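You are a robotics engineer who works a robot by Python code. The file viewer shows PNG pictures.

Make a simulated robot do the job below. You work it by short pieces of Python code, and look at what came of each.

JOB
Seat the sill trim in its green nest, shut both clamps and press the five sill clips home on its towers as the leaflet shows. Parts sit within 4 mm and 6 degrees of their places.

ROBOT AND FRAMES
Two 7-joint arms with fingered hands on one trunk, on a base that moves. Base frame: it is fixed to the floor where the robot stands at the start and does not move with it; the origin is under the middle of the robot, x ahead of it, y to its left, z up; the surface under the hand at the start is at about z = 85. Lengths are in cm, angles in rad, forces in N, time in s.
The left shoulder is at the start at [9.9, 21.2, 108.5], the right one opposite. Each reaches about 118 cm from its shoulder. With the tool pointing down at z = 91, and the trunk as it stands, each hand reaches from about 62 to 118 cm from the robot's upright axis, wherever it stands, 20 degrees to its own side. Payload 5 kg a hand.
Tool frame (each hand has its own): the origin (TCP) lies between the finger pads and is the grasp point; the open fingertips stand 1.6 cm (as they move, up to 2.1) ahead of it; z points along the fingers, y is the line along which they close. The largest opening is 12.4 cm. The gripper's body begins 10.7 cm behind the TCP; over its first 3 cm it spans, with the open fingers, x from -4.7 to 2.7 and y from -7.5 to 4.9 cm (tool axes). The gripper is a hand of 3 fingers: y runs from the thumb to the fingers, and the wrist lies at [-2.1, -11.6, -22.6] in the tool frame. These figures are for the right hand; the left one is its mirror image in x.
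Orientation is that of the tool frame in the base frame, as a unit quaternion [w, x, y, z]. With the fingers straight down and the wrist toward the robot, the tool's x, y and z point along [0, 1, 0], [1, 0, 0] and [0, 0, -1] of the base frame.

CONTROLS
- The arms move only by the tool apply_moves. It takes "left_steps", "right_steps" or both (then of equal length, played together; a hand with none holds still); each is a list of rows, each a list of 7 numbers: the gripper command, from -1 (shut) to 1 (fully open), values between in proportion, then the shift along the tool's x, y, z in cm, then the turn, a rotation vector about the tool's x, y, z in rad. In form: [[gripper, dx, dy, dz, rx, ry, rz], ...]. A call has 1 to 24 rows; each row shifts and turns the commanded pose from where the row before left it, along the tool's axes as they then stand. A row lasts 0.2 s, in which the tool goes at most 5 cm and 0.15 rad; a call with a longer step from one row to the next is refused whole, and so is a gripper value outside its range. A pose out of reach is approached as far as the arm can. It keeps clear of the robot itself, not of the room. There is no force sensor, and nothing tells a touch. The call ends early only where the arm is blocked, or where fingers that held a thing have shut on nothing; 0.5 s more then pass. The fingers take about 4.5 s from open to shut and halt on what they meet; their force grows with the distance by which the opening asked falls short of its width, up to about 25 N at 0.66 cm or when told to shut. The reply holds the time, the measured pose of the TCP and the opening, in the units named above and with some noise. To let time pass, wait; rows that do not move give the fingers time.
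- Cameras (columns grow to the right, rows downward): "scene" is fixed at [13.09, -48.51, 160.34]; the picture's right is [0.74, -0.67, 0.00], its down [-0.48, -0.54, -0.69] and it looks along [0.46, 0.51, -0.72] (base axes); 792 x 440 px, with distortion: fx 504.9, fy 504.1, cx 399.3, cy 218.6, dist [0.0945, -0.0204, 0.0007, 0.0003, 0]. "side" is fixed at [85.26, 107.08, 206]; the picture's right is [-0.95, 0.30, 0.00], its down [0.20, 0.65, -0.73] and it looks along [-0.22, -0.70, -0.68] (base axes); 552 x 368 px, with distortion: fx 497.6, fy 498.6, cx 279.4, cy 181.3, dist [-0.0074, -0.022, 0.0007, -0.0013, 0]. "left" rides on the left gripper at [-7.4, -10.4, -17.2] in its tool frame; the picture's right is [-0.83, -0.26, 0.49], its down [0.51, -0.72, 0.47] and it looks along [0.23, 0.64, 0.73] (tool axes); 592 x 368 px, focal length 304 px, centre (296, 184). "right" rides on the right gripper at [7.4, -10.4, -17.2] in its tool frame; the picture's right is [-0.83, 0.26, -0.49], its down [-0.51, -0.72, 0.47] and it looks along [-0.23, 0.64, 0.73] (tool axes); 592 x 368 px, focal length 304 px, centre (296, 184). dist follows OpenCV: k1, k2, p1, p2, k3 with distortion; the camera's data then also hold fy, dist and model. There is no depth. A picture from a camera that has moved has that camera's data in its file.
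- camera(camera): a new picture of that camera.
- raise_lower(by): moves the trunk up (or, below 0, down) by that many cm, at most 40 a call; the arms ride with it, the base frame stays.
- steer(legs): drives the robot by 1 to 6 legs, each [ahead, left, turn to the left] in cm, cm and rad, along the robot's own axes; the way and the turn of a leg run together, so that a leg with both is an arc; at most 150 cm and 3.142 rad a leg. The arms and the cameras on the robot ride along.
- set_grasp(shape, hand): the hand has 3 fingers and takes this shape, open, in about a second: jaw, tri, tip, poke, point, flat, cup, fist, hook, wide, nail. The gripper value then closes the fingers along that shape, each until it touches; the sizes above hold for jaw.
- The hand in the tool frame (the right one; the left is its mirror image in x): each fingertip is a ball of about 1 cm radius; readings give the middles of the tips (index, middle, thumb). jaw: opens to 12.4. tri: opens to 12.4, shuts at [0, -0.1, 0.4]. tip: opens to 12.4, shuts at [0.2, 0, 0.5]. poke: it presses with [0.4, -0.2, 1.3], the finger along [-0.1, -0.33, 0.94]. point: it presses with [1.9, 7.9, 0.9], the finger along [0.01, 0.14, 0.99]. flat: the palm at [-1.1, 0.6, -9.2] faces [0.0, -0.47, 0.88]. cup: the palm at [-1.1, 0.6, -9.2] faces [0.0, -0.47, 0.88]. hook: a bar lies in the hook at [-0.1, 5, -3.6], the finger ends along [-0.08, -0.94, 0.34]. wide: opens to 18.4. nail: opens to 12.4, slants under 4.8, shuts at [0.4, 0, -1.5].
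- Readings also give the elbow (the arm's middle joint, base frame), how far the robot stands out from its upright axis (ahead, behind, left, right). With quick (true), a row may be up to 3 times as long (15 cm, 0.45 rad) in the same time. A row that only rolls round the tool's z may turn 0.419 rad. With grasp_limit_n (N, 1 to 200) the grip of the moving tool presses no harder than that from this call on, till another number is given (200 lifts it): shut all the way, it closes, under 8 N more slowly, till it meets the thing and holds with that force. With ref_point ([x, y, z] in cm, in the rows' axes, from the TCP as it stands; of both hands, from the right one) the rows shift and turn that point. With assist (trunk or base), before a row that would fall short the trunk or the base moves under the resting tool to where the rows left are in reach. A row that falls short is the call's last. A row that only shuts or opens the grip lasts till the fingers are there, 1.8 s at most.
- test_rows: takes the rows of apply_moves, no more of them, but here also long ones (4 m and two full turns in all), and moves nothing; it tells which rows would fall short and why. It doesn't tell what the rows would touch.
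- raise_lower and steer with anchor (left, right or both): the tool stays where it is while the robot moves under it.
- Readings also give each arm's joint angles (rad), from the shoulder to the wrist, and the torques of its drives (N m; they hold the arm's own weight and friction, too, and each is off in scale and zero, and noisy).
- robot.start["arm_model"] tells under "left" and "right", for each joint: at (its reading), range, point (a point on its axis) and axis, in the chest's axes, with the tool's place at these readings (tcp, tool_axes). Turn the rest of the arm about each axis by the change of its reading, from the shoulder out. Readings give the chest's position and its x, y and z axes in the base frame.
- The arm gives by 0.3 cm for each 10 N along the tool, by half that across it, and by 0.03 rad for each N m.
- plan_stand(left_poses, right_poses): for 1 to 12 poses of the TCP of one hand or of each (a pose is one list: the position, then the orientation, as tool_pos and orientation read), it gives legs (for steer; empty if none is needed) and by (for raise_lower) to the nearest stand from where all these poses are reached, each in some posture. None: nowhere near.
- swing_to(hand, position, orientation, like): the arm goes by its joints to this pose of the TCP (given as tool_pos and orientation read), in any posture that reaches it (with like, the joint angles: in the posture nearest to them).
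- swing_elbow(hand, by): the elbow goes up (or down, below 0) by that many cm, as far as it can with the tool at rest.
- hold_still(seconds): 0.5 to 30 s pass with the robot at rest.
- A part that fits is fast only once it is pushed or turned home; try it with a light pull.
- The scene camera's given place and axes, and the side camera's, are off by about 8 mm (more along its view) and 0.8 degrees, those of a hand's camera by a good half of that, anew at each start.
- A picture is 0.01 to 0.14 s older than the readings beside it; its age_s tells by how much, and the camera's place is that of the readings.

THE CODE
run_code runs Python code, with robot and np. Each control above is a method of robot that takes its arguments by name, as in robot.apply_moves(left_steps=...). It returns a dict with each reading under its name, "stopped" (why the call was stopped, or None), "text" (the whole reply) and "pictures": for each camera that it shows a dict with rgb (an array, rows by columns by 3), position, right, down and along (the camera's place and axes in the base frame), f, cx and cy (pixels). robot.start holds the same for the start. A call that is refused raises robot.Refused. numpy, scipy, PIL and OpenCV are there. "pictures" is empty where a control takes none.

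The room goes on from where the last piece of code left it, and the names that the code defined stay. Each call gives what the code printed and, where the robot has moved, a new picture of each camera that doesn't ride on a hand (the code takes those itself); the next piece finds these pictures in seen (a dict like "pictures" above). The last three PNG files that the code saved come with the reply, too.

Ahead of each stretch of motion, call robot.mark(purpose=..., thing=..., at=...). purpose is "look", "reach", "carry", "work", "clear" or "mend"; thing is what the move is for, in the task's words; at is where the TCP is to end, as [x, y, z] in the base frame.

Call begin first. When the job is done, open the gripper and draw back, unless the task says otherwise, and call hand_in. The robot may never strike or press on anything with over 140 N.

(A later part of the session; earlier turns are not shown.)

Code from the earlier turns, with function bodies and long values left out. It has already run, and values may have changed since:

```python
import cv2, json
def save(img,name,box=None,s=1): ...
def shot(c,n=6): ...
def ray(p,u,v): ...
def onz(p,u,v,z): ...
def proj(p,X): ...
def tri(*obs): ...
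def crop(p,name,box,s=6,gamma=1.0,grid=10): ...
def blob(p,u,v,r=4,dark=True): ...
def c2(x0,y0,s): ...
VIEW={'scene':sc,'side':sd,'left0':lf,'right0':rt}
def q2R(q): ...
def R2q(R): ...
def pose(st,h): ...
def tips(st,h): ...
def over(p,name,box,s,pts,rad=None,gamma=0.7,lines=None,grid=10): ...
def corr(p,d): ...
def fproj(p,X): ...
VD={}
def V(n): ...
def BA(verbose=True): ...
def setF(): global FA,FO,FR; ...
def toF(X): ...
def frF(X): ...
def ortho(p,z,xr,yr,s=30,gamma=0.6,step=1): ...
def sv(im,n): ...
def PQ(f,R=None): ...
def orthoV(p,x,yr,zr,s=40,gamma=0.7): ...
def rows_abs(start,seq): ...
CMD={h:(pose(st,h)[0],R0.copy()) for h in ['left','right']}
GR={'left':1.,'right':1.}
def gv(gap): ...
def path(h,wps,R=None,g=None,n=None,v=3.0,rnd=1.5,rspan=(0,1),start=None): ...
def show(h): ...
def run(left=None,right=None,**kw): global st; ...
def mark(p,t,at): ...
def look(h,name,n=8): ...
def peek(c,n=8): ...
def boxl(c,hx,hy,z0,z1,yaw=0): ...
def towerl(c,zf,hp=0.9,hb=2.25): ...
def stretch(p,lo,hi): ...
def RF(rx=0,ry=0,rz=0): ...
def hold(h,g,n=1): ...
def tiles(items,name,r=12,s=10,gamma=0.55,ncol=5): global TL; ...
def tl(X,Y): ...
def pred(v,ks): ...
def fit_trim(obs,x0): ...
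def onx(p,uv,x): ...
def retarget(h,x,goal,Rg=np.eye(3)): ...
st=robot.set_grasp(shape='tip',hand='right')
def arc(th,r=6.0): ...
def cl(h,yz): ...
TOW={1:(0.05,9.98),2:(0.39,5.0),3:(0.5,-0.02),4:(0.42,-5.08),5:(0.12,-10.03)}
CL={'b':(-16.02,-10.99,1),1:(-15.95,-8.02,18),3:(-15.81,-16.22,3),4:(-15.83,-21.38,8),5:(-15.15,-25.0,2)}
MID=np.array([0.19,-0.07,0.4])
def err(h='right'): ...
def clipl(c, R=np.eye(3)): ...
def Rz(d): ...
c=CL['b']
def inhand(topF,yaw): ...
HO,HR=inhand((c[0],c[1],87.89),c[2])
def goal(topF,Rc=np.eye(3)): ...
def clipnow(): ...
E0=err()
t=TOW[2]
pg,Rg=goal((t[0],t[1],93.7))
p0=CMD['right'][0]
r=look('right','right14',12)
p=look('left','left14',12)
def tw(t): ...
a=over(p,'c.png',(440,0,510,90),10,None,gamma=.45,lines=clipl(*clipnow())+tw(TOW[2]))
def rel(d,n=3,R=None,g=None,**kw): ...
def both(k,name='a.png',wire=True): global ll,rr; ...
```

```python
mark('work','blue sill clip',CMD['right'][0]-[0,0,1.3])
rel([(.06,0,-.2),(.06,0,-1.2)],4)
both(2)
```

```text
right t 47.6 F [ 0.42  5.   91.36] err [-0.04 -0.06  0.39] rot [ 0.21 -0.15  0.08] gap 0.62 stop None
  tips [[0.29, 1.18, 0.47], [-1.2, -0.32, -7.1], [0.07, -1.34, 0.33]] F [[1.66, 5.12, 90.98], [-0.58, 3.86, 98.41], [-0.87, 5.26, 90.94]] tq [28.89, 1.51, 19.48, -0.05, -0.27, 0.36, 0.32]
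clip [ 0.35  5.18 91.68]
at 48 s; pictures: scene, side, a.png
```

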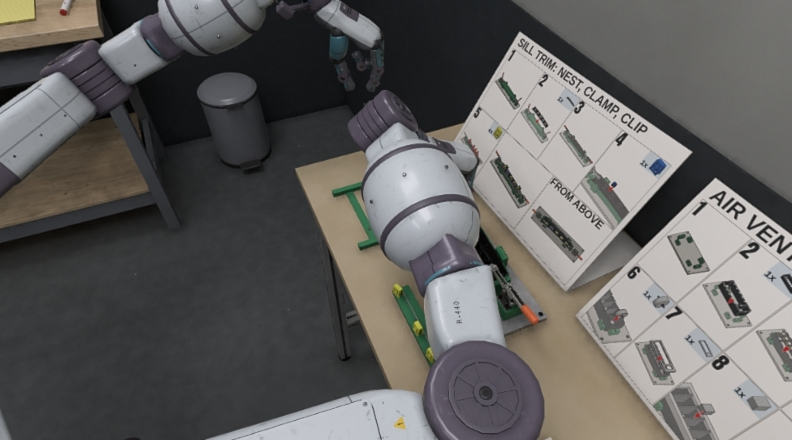

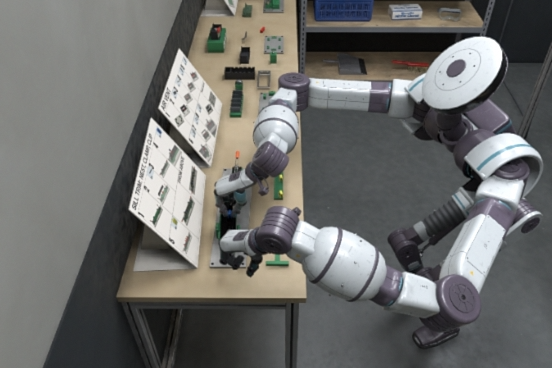

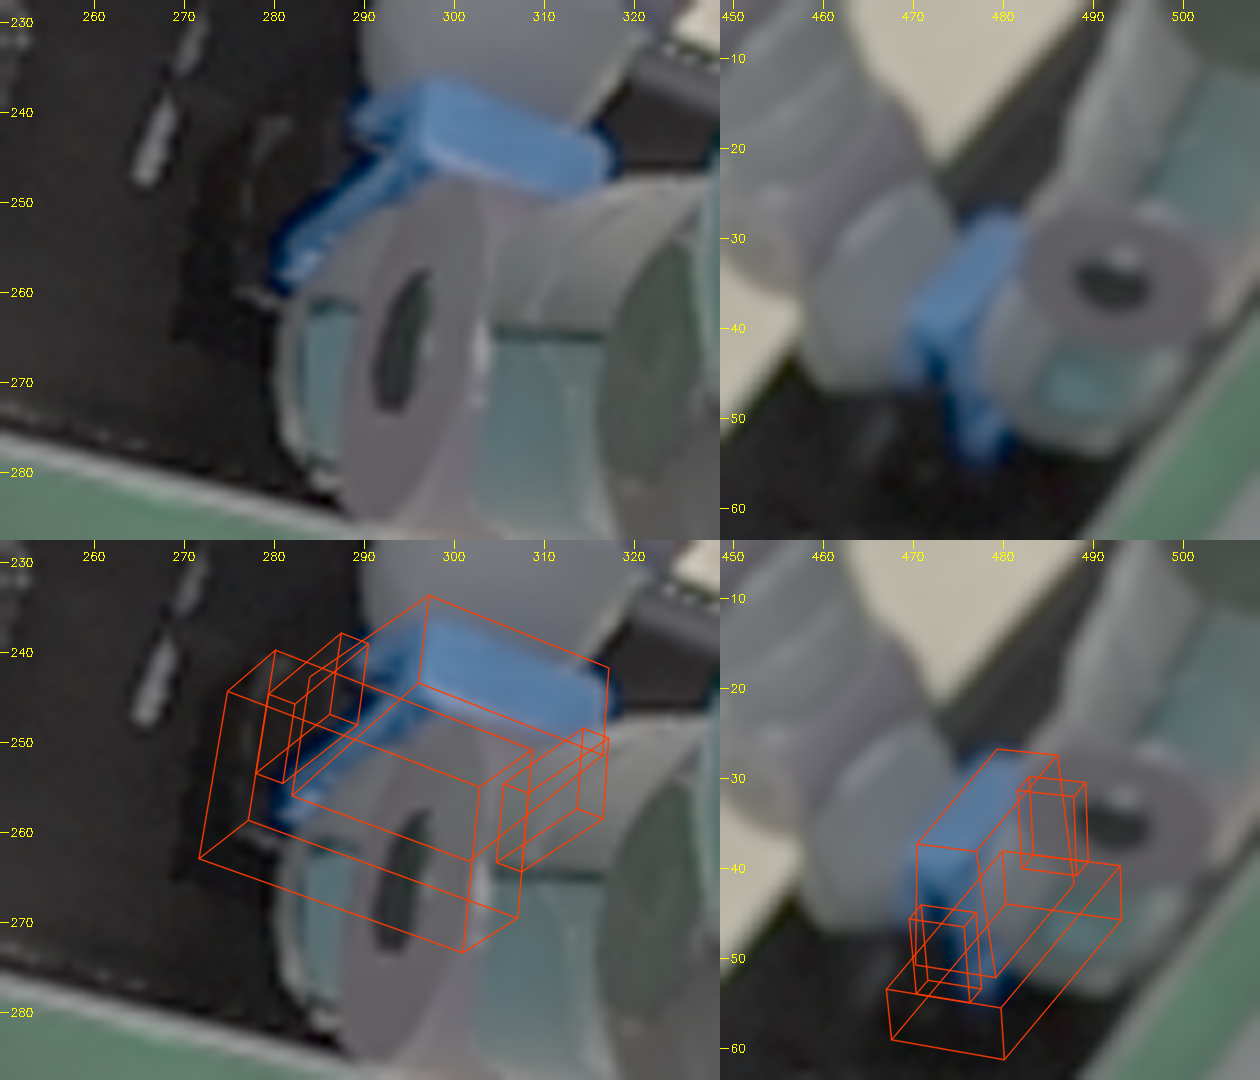

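```python
l_before=ll;r_before=rr
rel((0,0,-.55),3,grasp_limit_n=25)
both(2)
```

```text
right t 48.4 F [ 0.41  4.9  91.16] err [-0.05 -0.16  0.74] rot [ 0.31 -0.39 -0.01] gap 0.6 stop None
  tips [[0.35, 1.23, 0.53], [-1.2, -0.32, -7.1], [0.06, -1.25, 0.26]] F [[1.71, 5.07, 90.73], [-0.62, 3.75, 98.2], [-0.8, 5.14, 90.81]] tq [24.97, 0.91, 15.91, 0.74, 0.41, 0.0, 0.28]
clip [ 0.34  5.09 91.48]
at 48 s; pictures: scene, side, a.png
```

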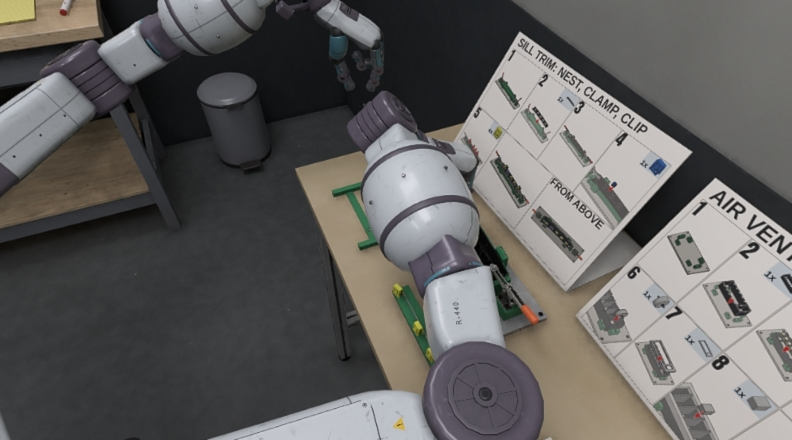

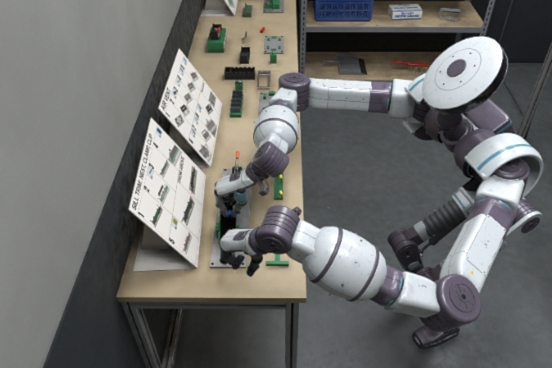

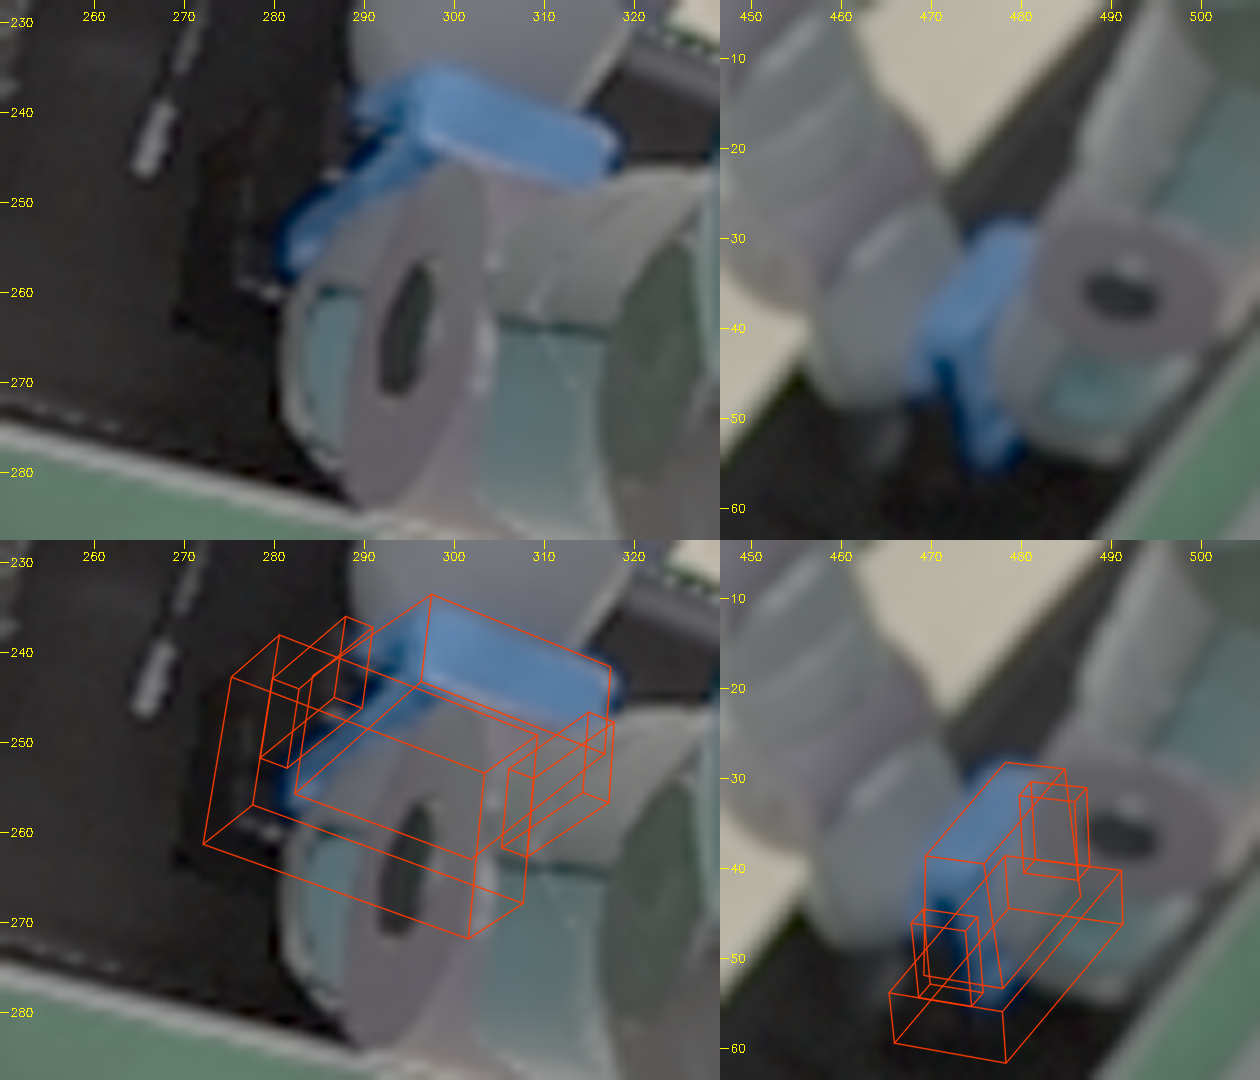

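```python
l_press=ll;r_press=rr
rel((0,0,1.25),4)
both(2)
sv(np.hstack([crop(q,'b.png',(455,15,495,65),10,.45,5) for q in (l_before,l_press,ll)]),'b.png')
```

```text
right t 49.4 F [ 0.43  4.83 91.28] err [-0.03 -0.23 -0.39] rot [-0.05  0.07 -0.08] gap 0.47 stop None
  tips [[0.48, 1.03, 0.65], [-1.2, -0.32, -7.1], [0.26, -1.39, 0.27]] F [[1.56, 5.16, 90.7], [-0.54, 3.73, 98.34], [-0.89, 5.29, 90.92]] tq [36.03, 0.3, 26.96, -0.92, -2.1, -0.53, 0.52]
clip [ 0.37  5.02 91.6 ]
at 49 s; pictures: scene, side, a.png, b.png
```

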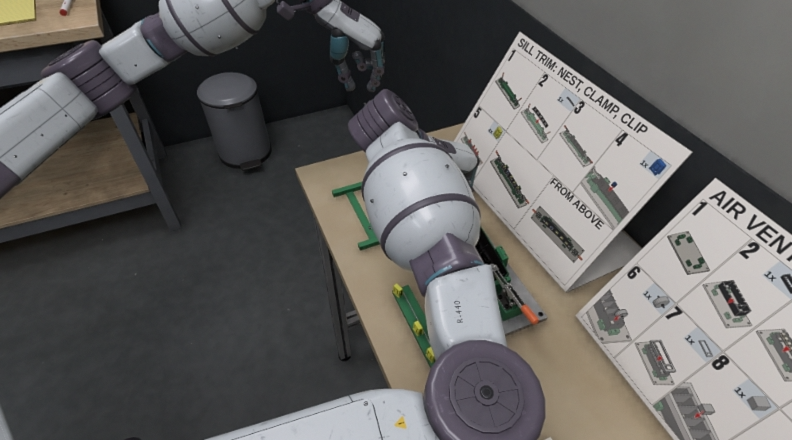

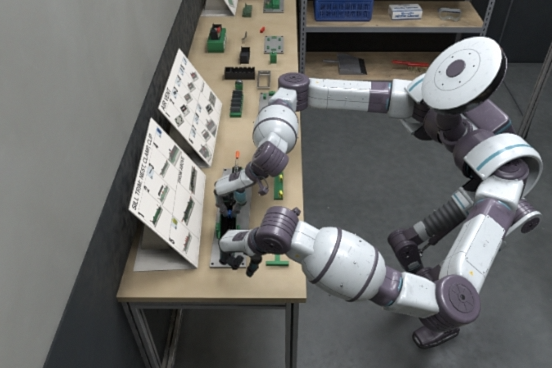

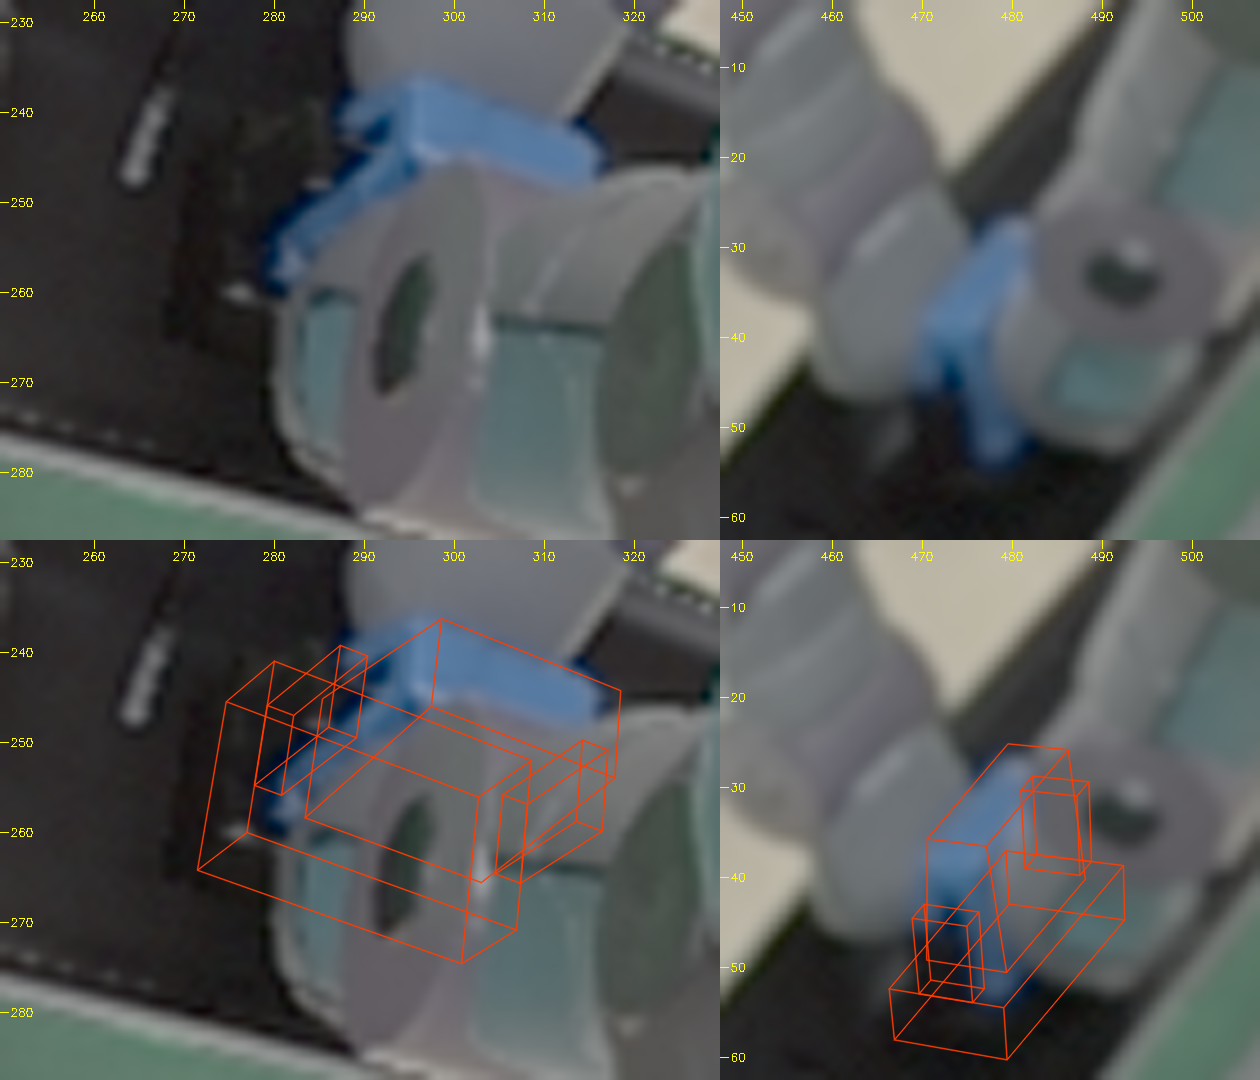

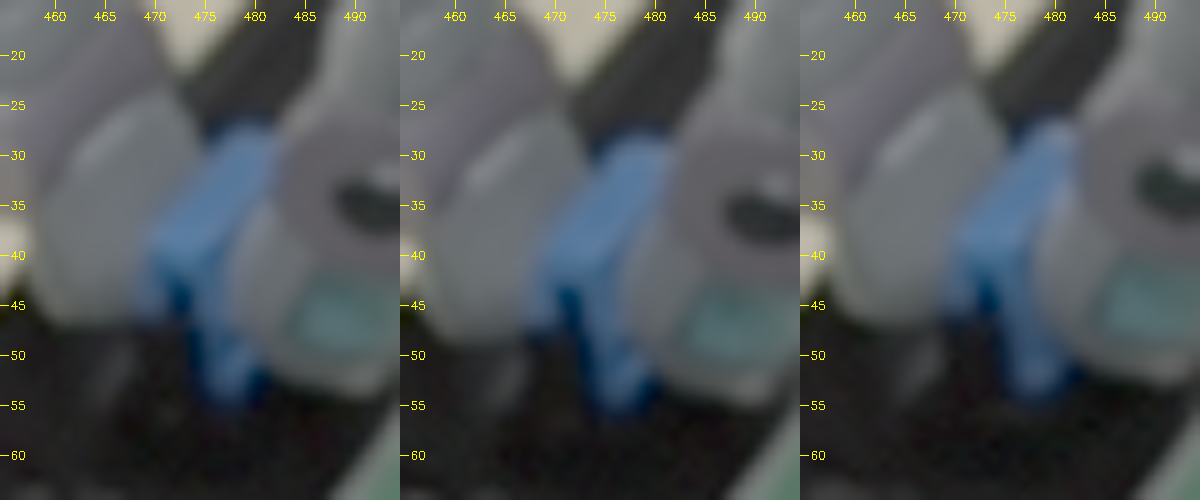

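```python
E0=FR@np.array([-.04,-.19,-.02])
def release(thing):
    p0,Rc=CMD['right'];mark('clear',thing,p0+[0,0,3])
    run(right=[(-1,p0-[0,0,.35],Rc),(gv(1.5),p0-[0,0,.35],Rc)])
def toclip(k):
    global c
    c=CL[k];Rg=RF(0,-4,c[2]-8);pg=frF((c[0],c[1],87.2))-Rg@MID-E0
    mark('reach','yellow sill clip',pg);p0=CMD['right'][0]
    s=path('right',[p0+[0,0,4.5],pg+[0,0,6],pg],Rg,gv(2.4),n=16,rspan=(.15,.85),rnd=1.3)
    s=[(GR['right'] if i<2 else g,p,R) for i,(g,p,R) in enumerate(s)]
    run(right=s)
    r=peek('right')
    over(r,'a.png',(240,200,340,295),9,tips(st,'right')[[0,2]],1,lines=clipl((c[0],c[1],87.89),Rz(c[2])))
    crop(peek('left'),'b.png',(410,0,560,130),6,.5)
release('blue sill clip');toclip(1)
```

```text
right t 51.1 F [ 0.48  4.85 91.3 ] err [ 0.02 -0.21 -0.02] rot [ 0.05 -0.16  0.08] gap 1.56 stop None
  tips [[0.16, 1.64, 0.5], [-1.15, -0.46, -6.14], [0.12, -1.82, 0.41]] F [[2.16, 4.78, 90.92], [-0.58, 3.8, 97.38], [-1.27, 5.22, 90.76]] tq [31.11, 0.99, 23.14, -0.13, -1.02, -0.26, 0.44]
right t 54.7 F [-15.76  -8.14  87.51] err [ 0.07 -0.14 -0.12] rot [-0.17  0.01 -0.24] gap 2.38 stop None
  tips [[0.16, 2.08, 0.49], [-1.15, -0.4, -5.75], [0.05, -2.24, 0.28]] F [[-13.71, -7.63, 87.16], [-16.36, -9.36, 93.23], [-17.95, -8.47, 87.08]] tq [22.87, 2.13, 20.43, 0.38, -1.08, -0.49, 0.48]
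at 55 s; pictures: scene, side, a.png, b.png
```

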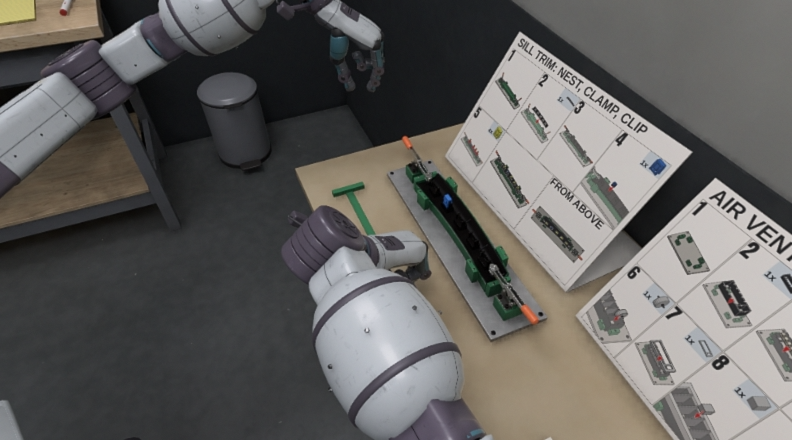

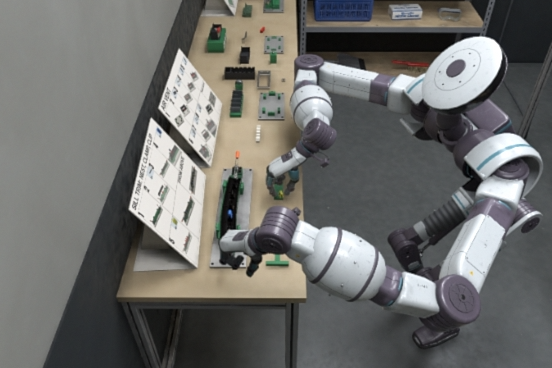

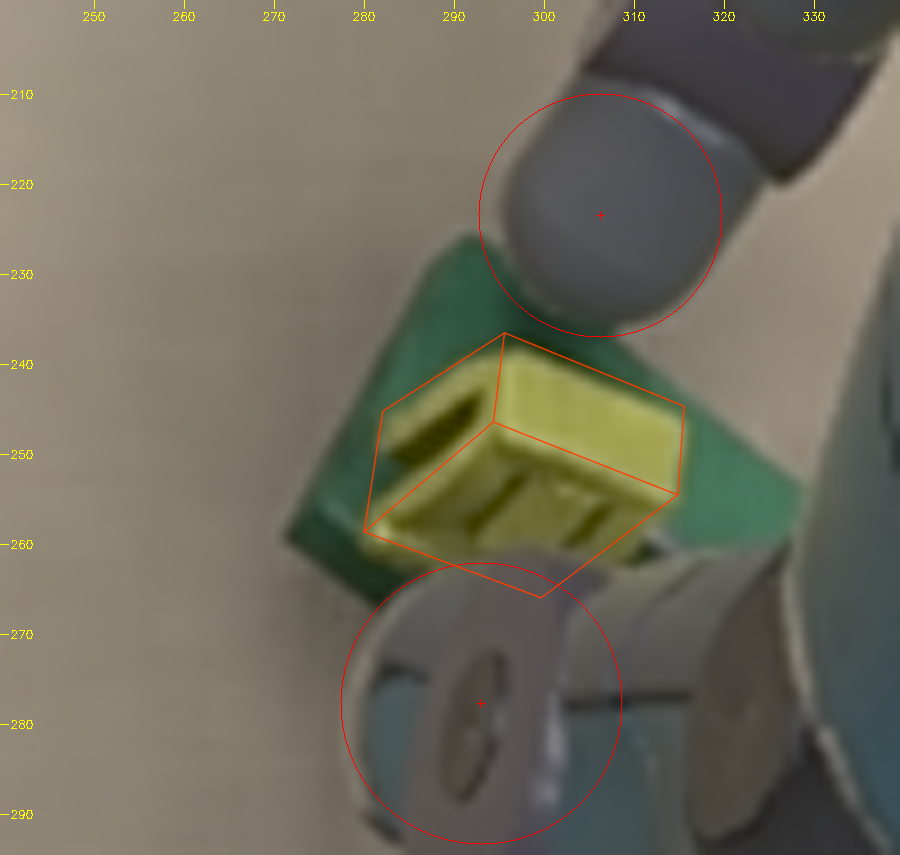

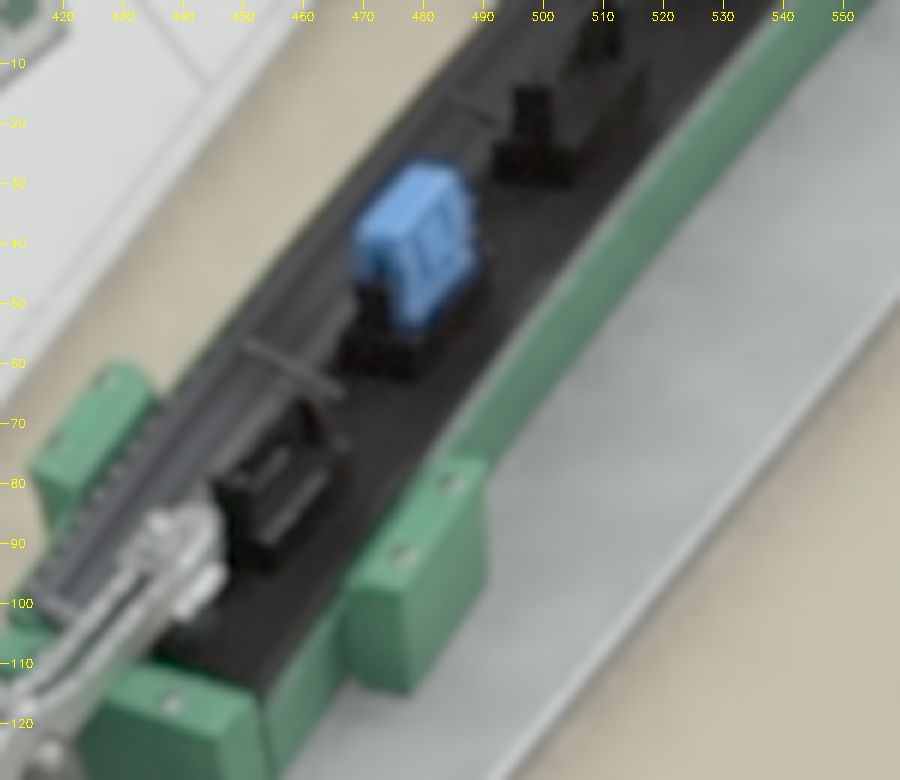

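```python
REF=VIEW['right14']
def cmp(k):
    global rr
    rr=peek('right',12);b=(245,225,330,290)
    A=crop(REF,'b.png',b,8,.4);B=crop(rr,'b.png',b,8,.4)
    for im in (A,B):
        for u,v in [(261,272),(271,261.5),(297.5,237.5),(296.5,246.5),(283.5,246),(283,257),(317,245.5)]:
            cv2.drawMarker(im,(int((u-b[0]+.5)*8),int((v-b[1]+.5)*8)),(255,0,0),cv2.MARKER_CROSS,7,1)
    sv(np.hstack([A,B]),'b.png')
def pick_carry(k):
    global HO,HR
    run(right=hold('right',-1),grasp_limit_n=15)
    if not 0.35<st['right_finger_gap']<0.95: print('odd gap');crop(peek('right'),'a.png',(240,200,340,295),9);return
    p0,R=CMD['right'];HO,HR=R.T@(frF((c[0],c[1],87.89))-p0-E0),R.T@FR@Rz(c[2])
    t=TOW[k];pg,Rg=goal((t[0],t[1],93.7))
    mark('carry','yellow sill clip',pg-[0,0,2.2])
    run(right=path('right',[p0+[0,0,6],pg+[0,0,2]+FR@[-1.5,-1.5,0],pg],Rg,n=16,rspan=(.15,.85)))
    if k<=3: both(k)
    cmp(k)
pick_carry(1)
```

```text
right t 56.2 F [-15.64  -8.2   87.69] err [ 0.2  -0.19  0.06] rot [-0.17  0.01 -0.24] gap 0.89 stop None
  tips [[0.36, 1.15, 0.52], [-1.2, -0.39, -6.28], [0.0, -1.41, 0.23]] F [[-14.53, -7.65, 87.25], [-16.26, -9.46, 93.94], [-17.01, -8.44, 87.36]] tq [23.31, 1.68, 21.0, -0.43, -1.2, -0.31, 0.48]
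right t 59.9 F [ 0.23  9.69 93.46] err [ 0.12 -0.29  0.02] rot [-0.2  -0.11 -0.06] gap 0.79 stop None
  tips [[0.36, 1.15, 0.52], [-1.23, -0.31, -7.17], [0.0, -1.41, 0.23]] F [[1.45, 9.87, 93.02], [-0.75, 8.65, 100.6], [-1.15, 9.88, 93.13]] tq [32.24, 1.25, 23.0, -0.25, -1.11, -0.32, 0.48]
clip [ 0.21  9.88 93.74]
at 60 s; pictures: scene, side, a.png, b.png
```

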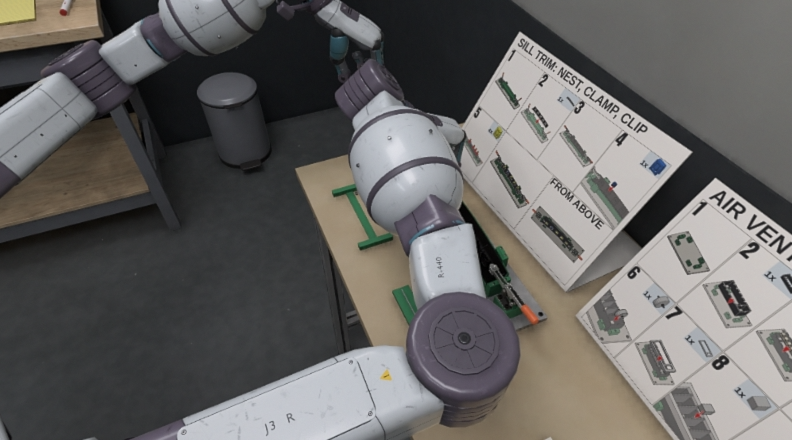

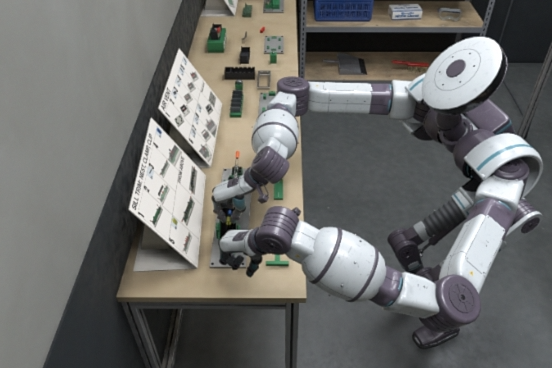

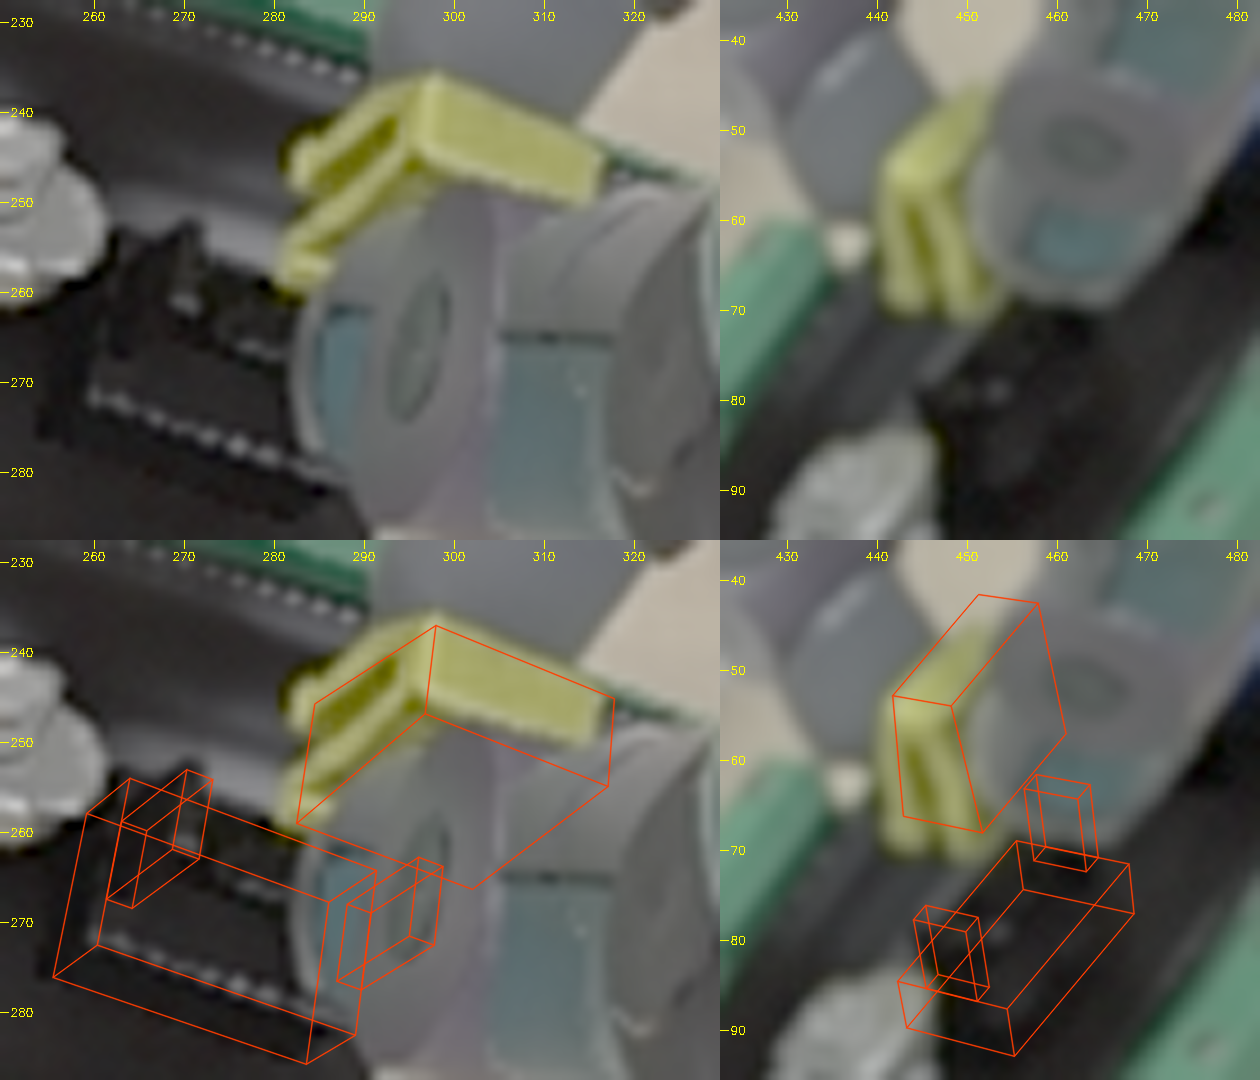

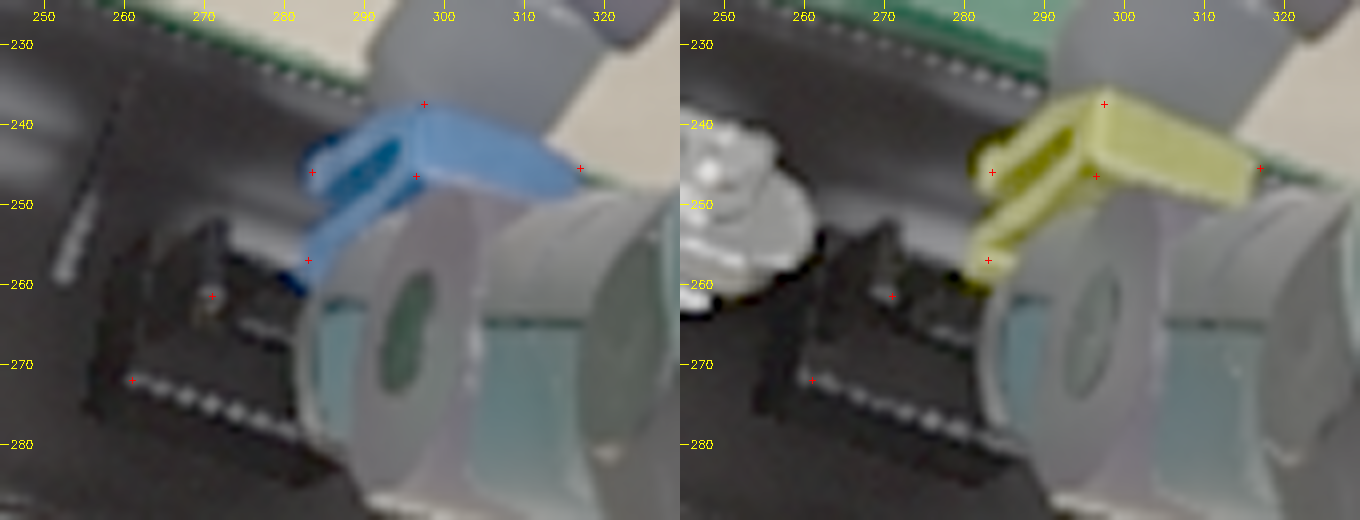

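```python
def insert(k,dx,dy):
    mark('work','yellow sill clip',CMD['right'][0]-[0,0,2.3])
    rel([(dx,dy,-.5),(dx,dy,-2.45)],7)
insert(1,-.06,.03);both(1)
```

```text
right t 61.7 F [ 0.03  9.98 91.23] err [-0.02 -0.03  0.24] rot [-0.18 -0.43  0.04] gap 0.79 stop None
  tips [[0.36, 1.15, 0.52], [-1.23, -0.31, -7.17], [0.0, -1.41, 0.23]] F [[1.25, 10.17, 90.8], [-0.99, 8.94, 98.36], [-1.35, 10.17, 90.89]] tq [30.01, 1.33, 20.09, -0.58, -0.74, -0.48, 0.43]
clip [ 0.01 10.17 91.51]
at 62 s; pictures: scene, side, a.png
```

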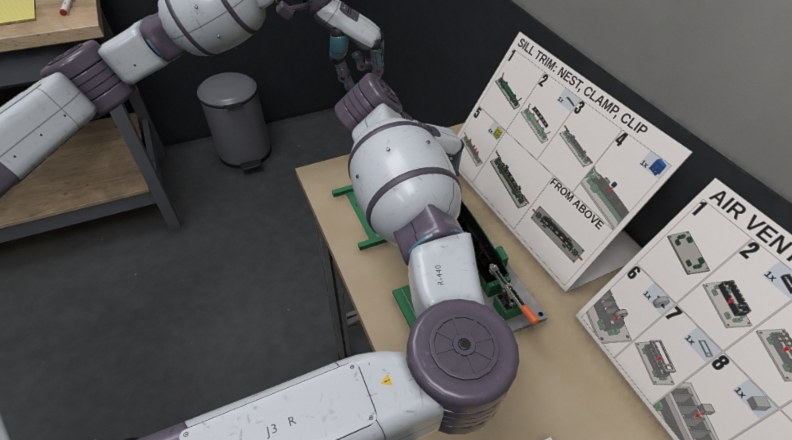

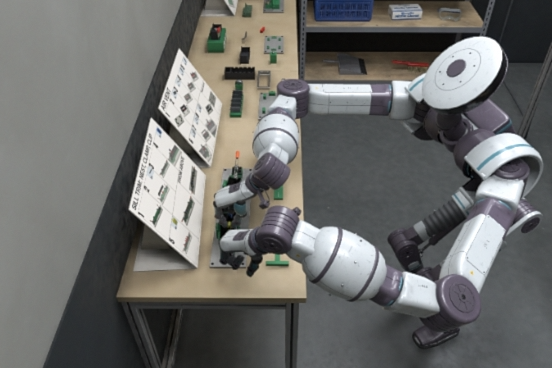

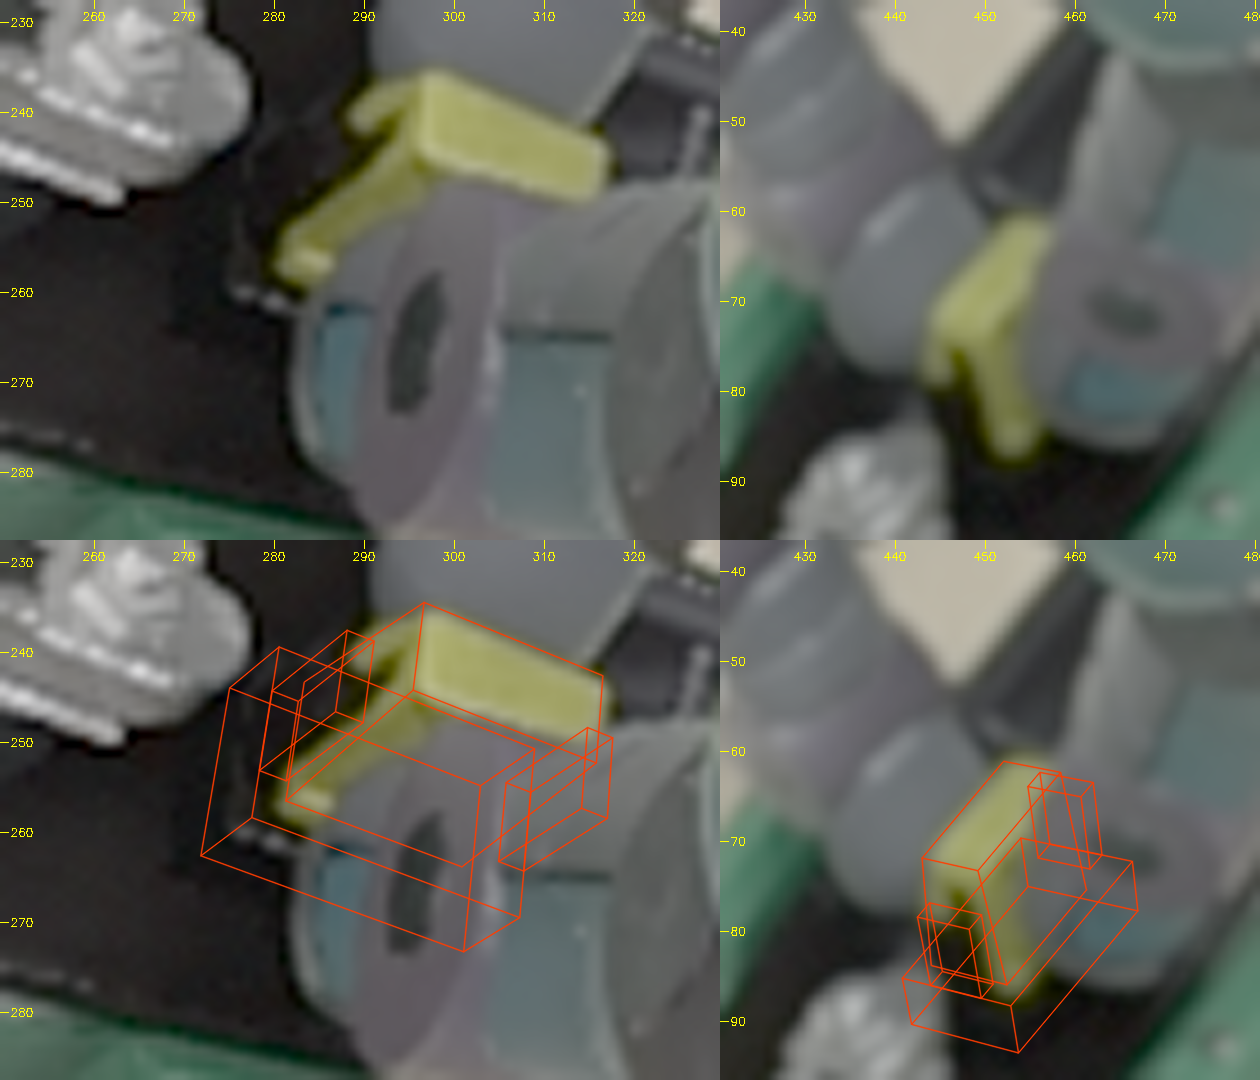

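```python
def press_pull():
    a=peek('right');rel((0,0,-.6),3,grasp_limit_n=25);b=peek('right');rel((0,0,1.2),4);d=peek('right')
    sv(np.hstack([crop(q,'a.png',(265,228,325,273),7,.4) for q in (a,b,d)]),'a.png')
press_pull()
```

```text
right t 62.7 F [-0.07  9.69 91.14] err [-0.11 -0.32  0.75] rot [ 0.24 -0.48 -0.14] gap 0.84 stop None
  tips [[0.85, 1.22, 0.44], [-1.23, -0.31, -7.17], [0.25, -1.17, 0.31]] F [[1.29, 10.36, 90.79], [-1.1, 8.6, 98.27], [-1.16, 10.1, 90.74]] tq [26.2, 0.04, 16.63, -1.1, -0.29, -0.93, 0.35]
right t 63.7 F [-0.01  9.9  91.12] err [-0.06 -0.11 -0.47] rot [-0.05 -0.1   0.1 ] gap 0.59 stop None
  tips [[0.34, 1.13, 0.49], [-1.23, -0.31, -7.17], [-0.13, -1.29, 0.32]] F [[1.19, 10.08, 90.71], [-0.99, 8.84, 98.26], [-1.28, 9.94, 90.71]] tq [35.43, 2.12, 25.06, -1.13, -1.76, 0.9, 0.36]
at 64 s; pictures: scene, side, a.png
```

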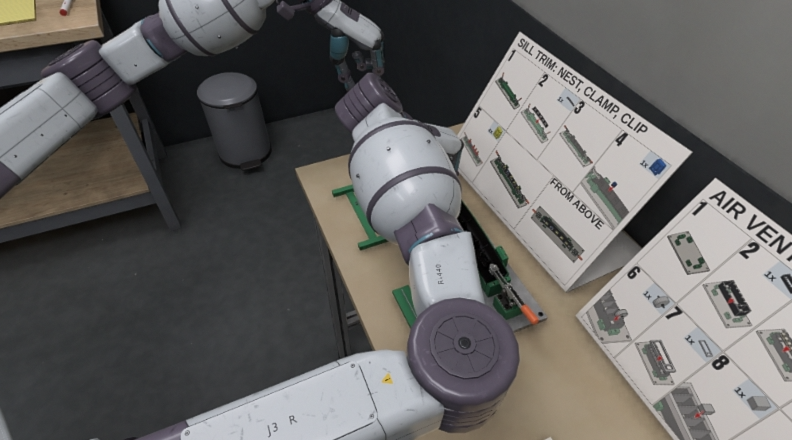

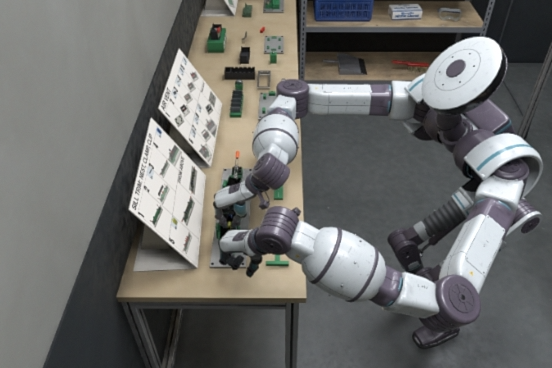

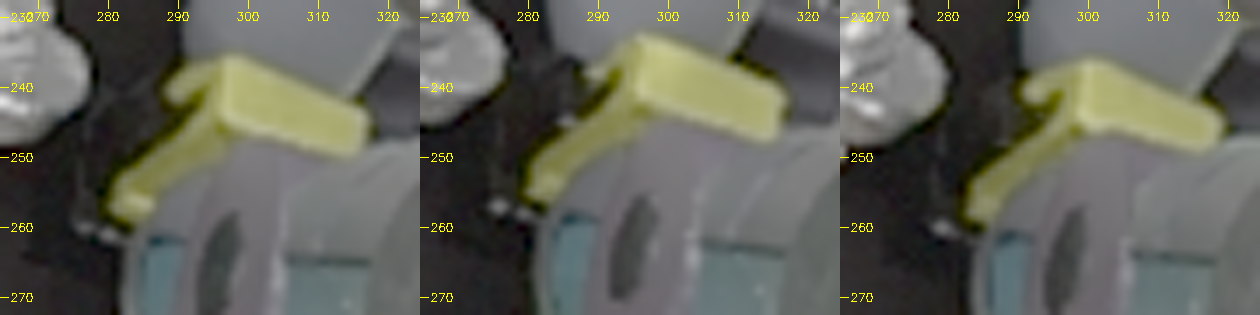

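```python
release('yellow sill clip');toclip(3)
```

```text
right t 65.4 F [ 0.09  9.9  91.02] err [ 0.05 -0.1  -0.22] rot [-0.03 -0.26 -0.05] gap 1.54 stop None
  tips [[0.15, 1.66, 0.51], [-1.19, -0.28, -6.36], [-0.04, -1.81, 0.35]] F [[1.79, 9.81, 90.63], [-0.81, 8.87, 97.35], [-1.67, 10.11, 90.54]] tq [32.9, 0.25, 22.79, -0.19, -1.09, -0.27, 0.47]
right t 69.2 F [-15.66 -16.46  87.49] err [ 0.09 -0.24 -0.13] rot [-0.25 -0.05  0.03] gap 2.22 stop None
  tips [[0.18, 2.13, 0.48], [-1.23, -0.4, -5.68], [0.04, -2.26, 0.27]] F [[-13.49, -16.47, 87.16], [-16.56, -17.61, 93.13], [-17.88, -16.23, 87.06]] tq [20.63, 2.56, 19.65, -0.07, -1.23, -0.16, 0.46]
at 69 s; pictures: scene, side, a.png, b.png
```

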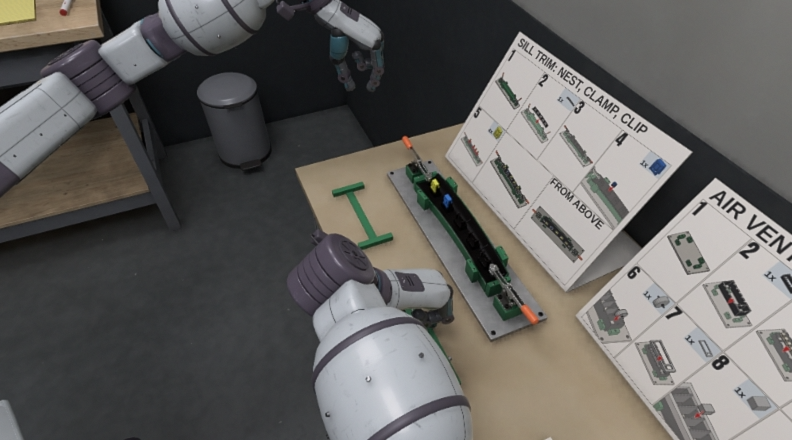

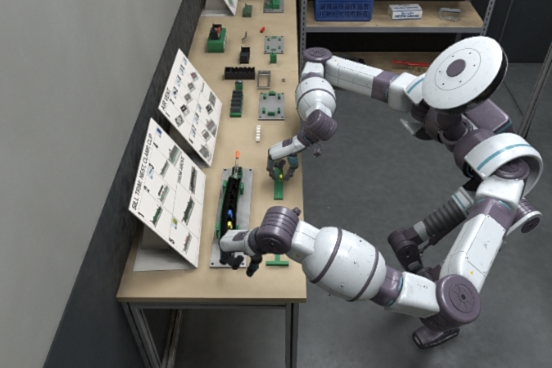

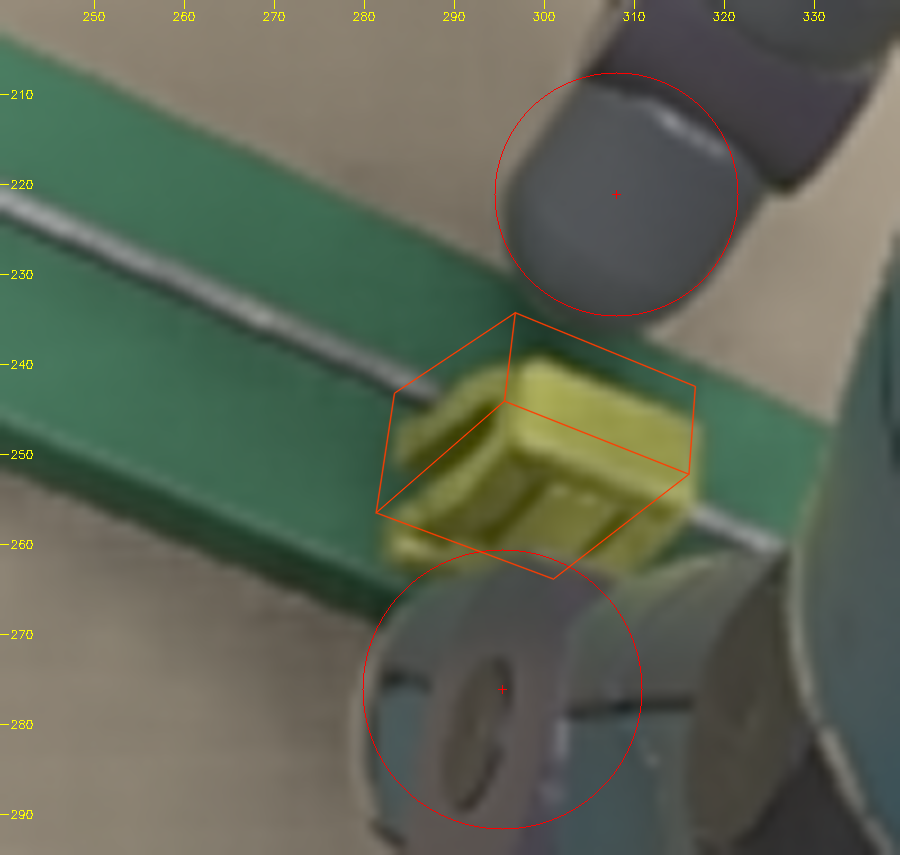

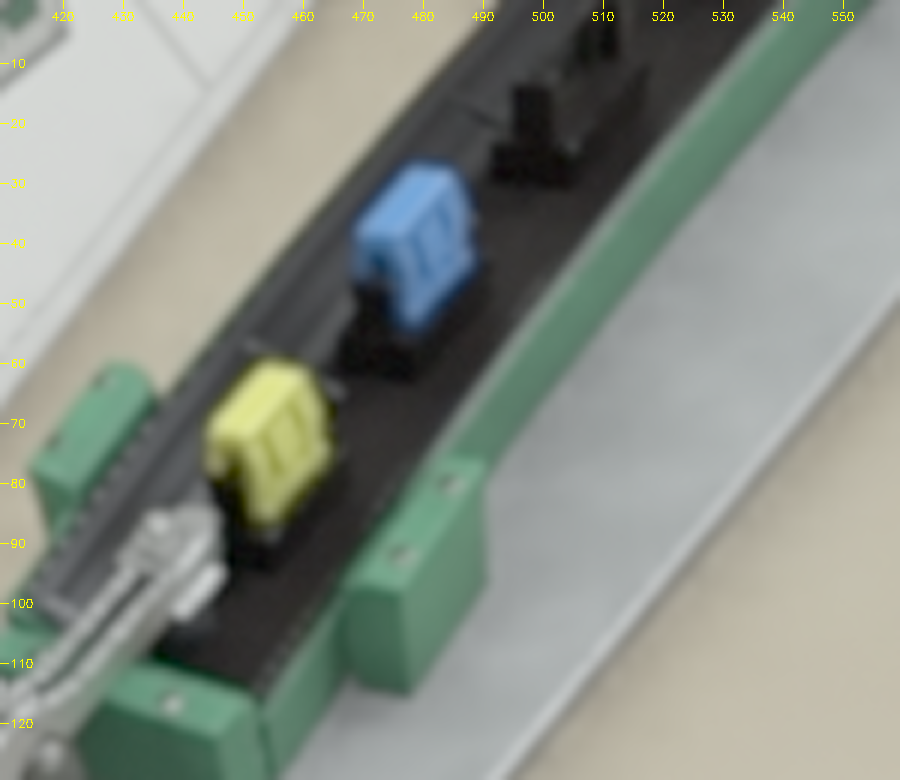

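```python
pick_carry(3)
```

```text
right t 70.7 F [-15.66 -16.47  87.54] err [ 0.08 -0.25 -0.08] rot [-0.25 -0.05  0.03] gap 0.83 stop None
  tips [[0.34, 0.96, 0.53], [-1.25, -0.36, -6.38], [0.05, -1.57, 0.28]] F [[-14.64, -16.22, 87.08], [-16.58, -17.64, 93.88], [-17.2, -16.29, 87.15]] tq [20.99, 1.9, 19.76, -0.34, -1.06, -0.02, 0.39]
right t 74.6 F [ 0.61 -0.33 93.48] err [ 0.06 -0.3   0.05] rot [ 0.02 -0.04 -0.21] gap 0.83 stop None
  tips [[0.47, 1.03, 0.56], [-1.37, -0.24, -7.15], [0.06, -1.51, 0.35]] F [[1.73, -0.01, 93.0], [-0.32, -1.6, 100.59], [-0.85, -0.06, 93.02]] tq [30.45, 0.47, 22.63, -0.33, -1.19, -0.27, 0.42]
clip [ 0.6  -0.13 93.77]
at 75 s; pictures: scene, side, a.png, b.png
```

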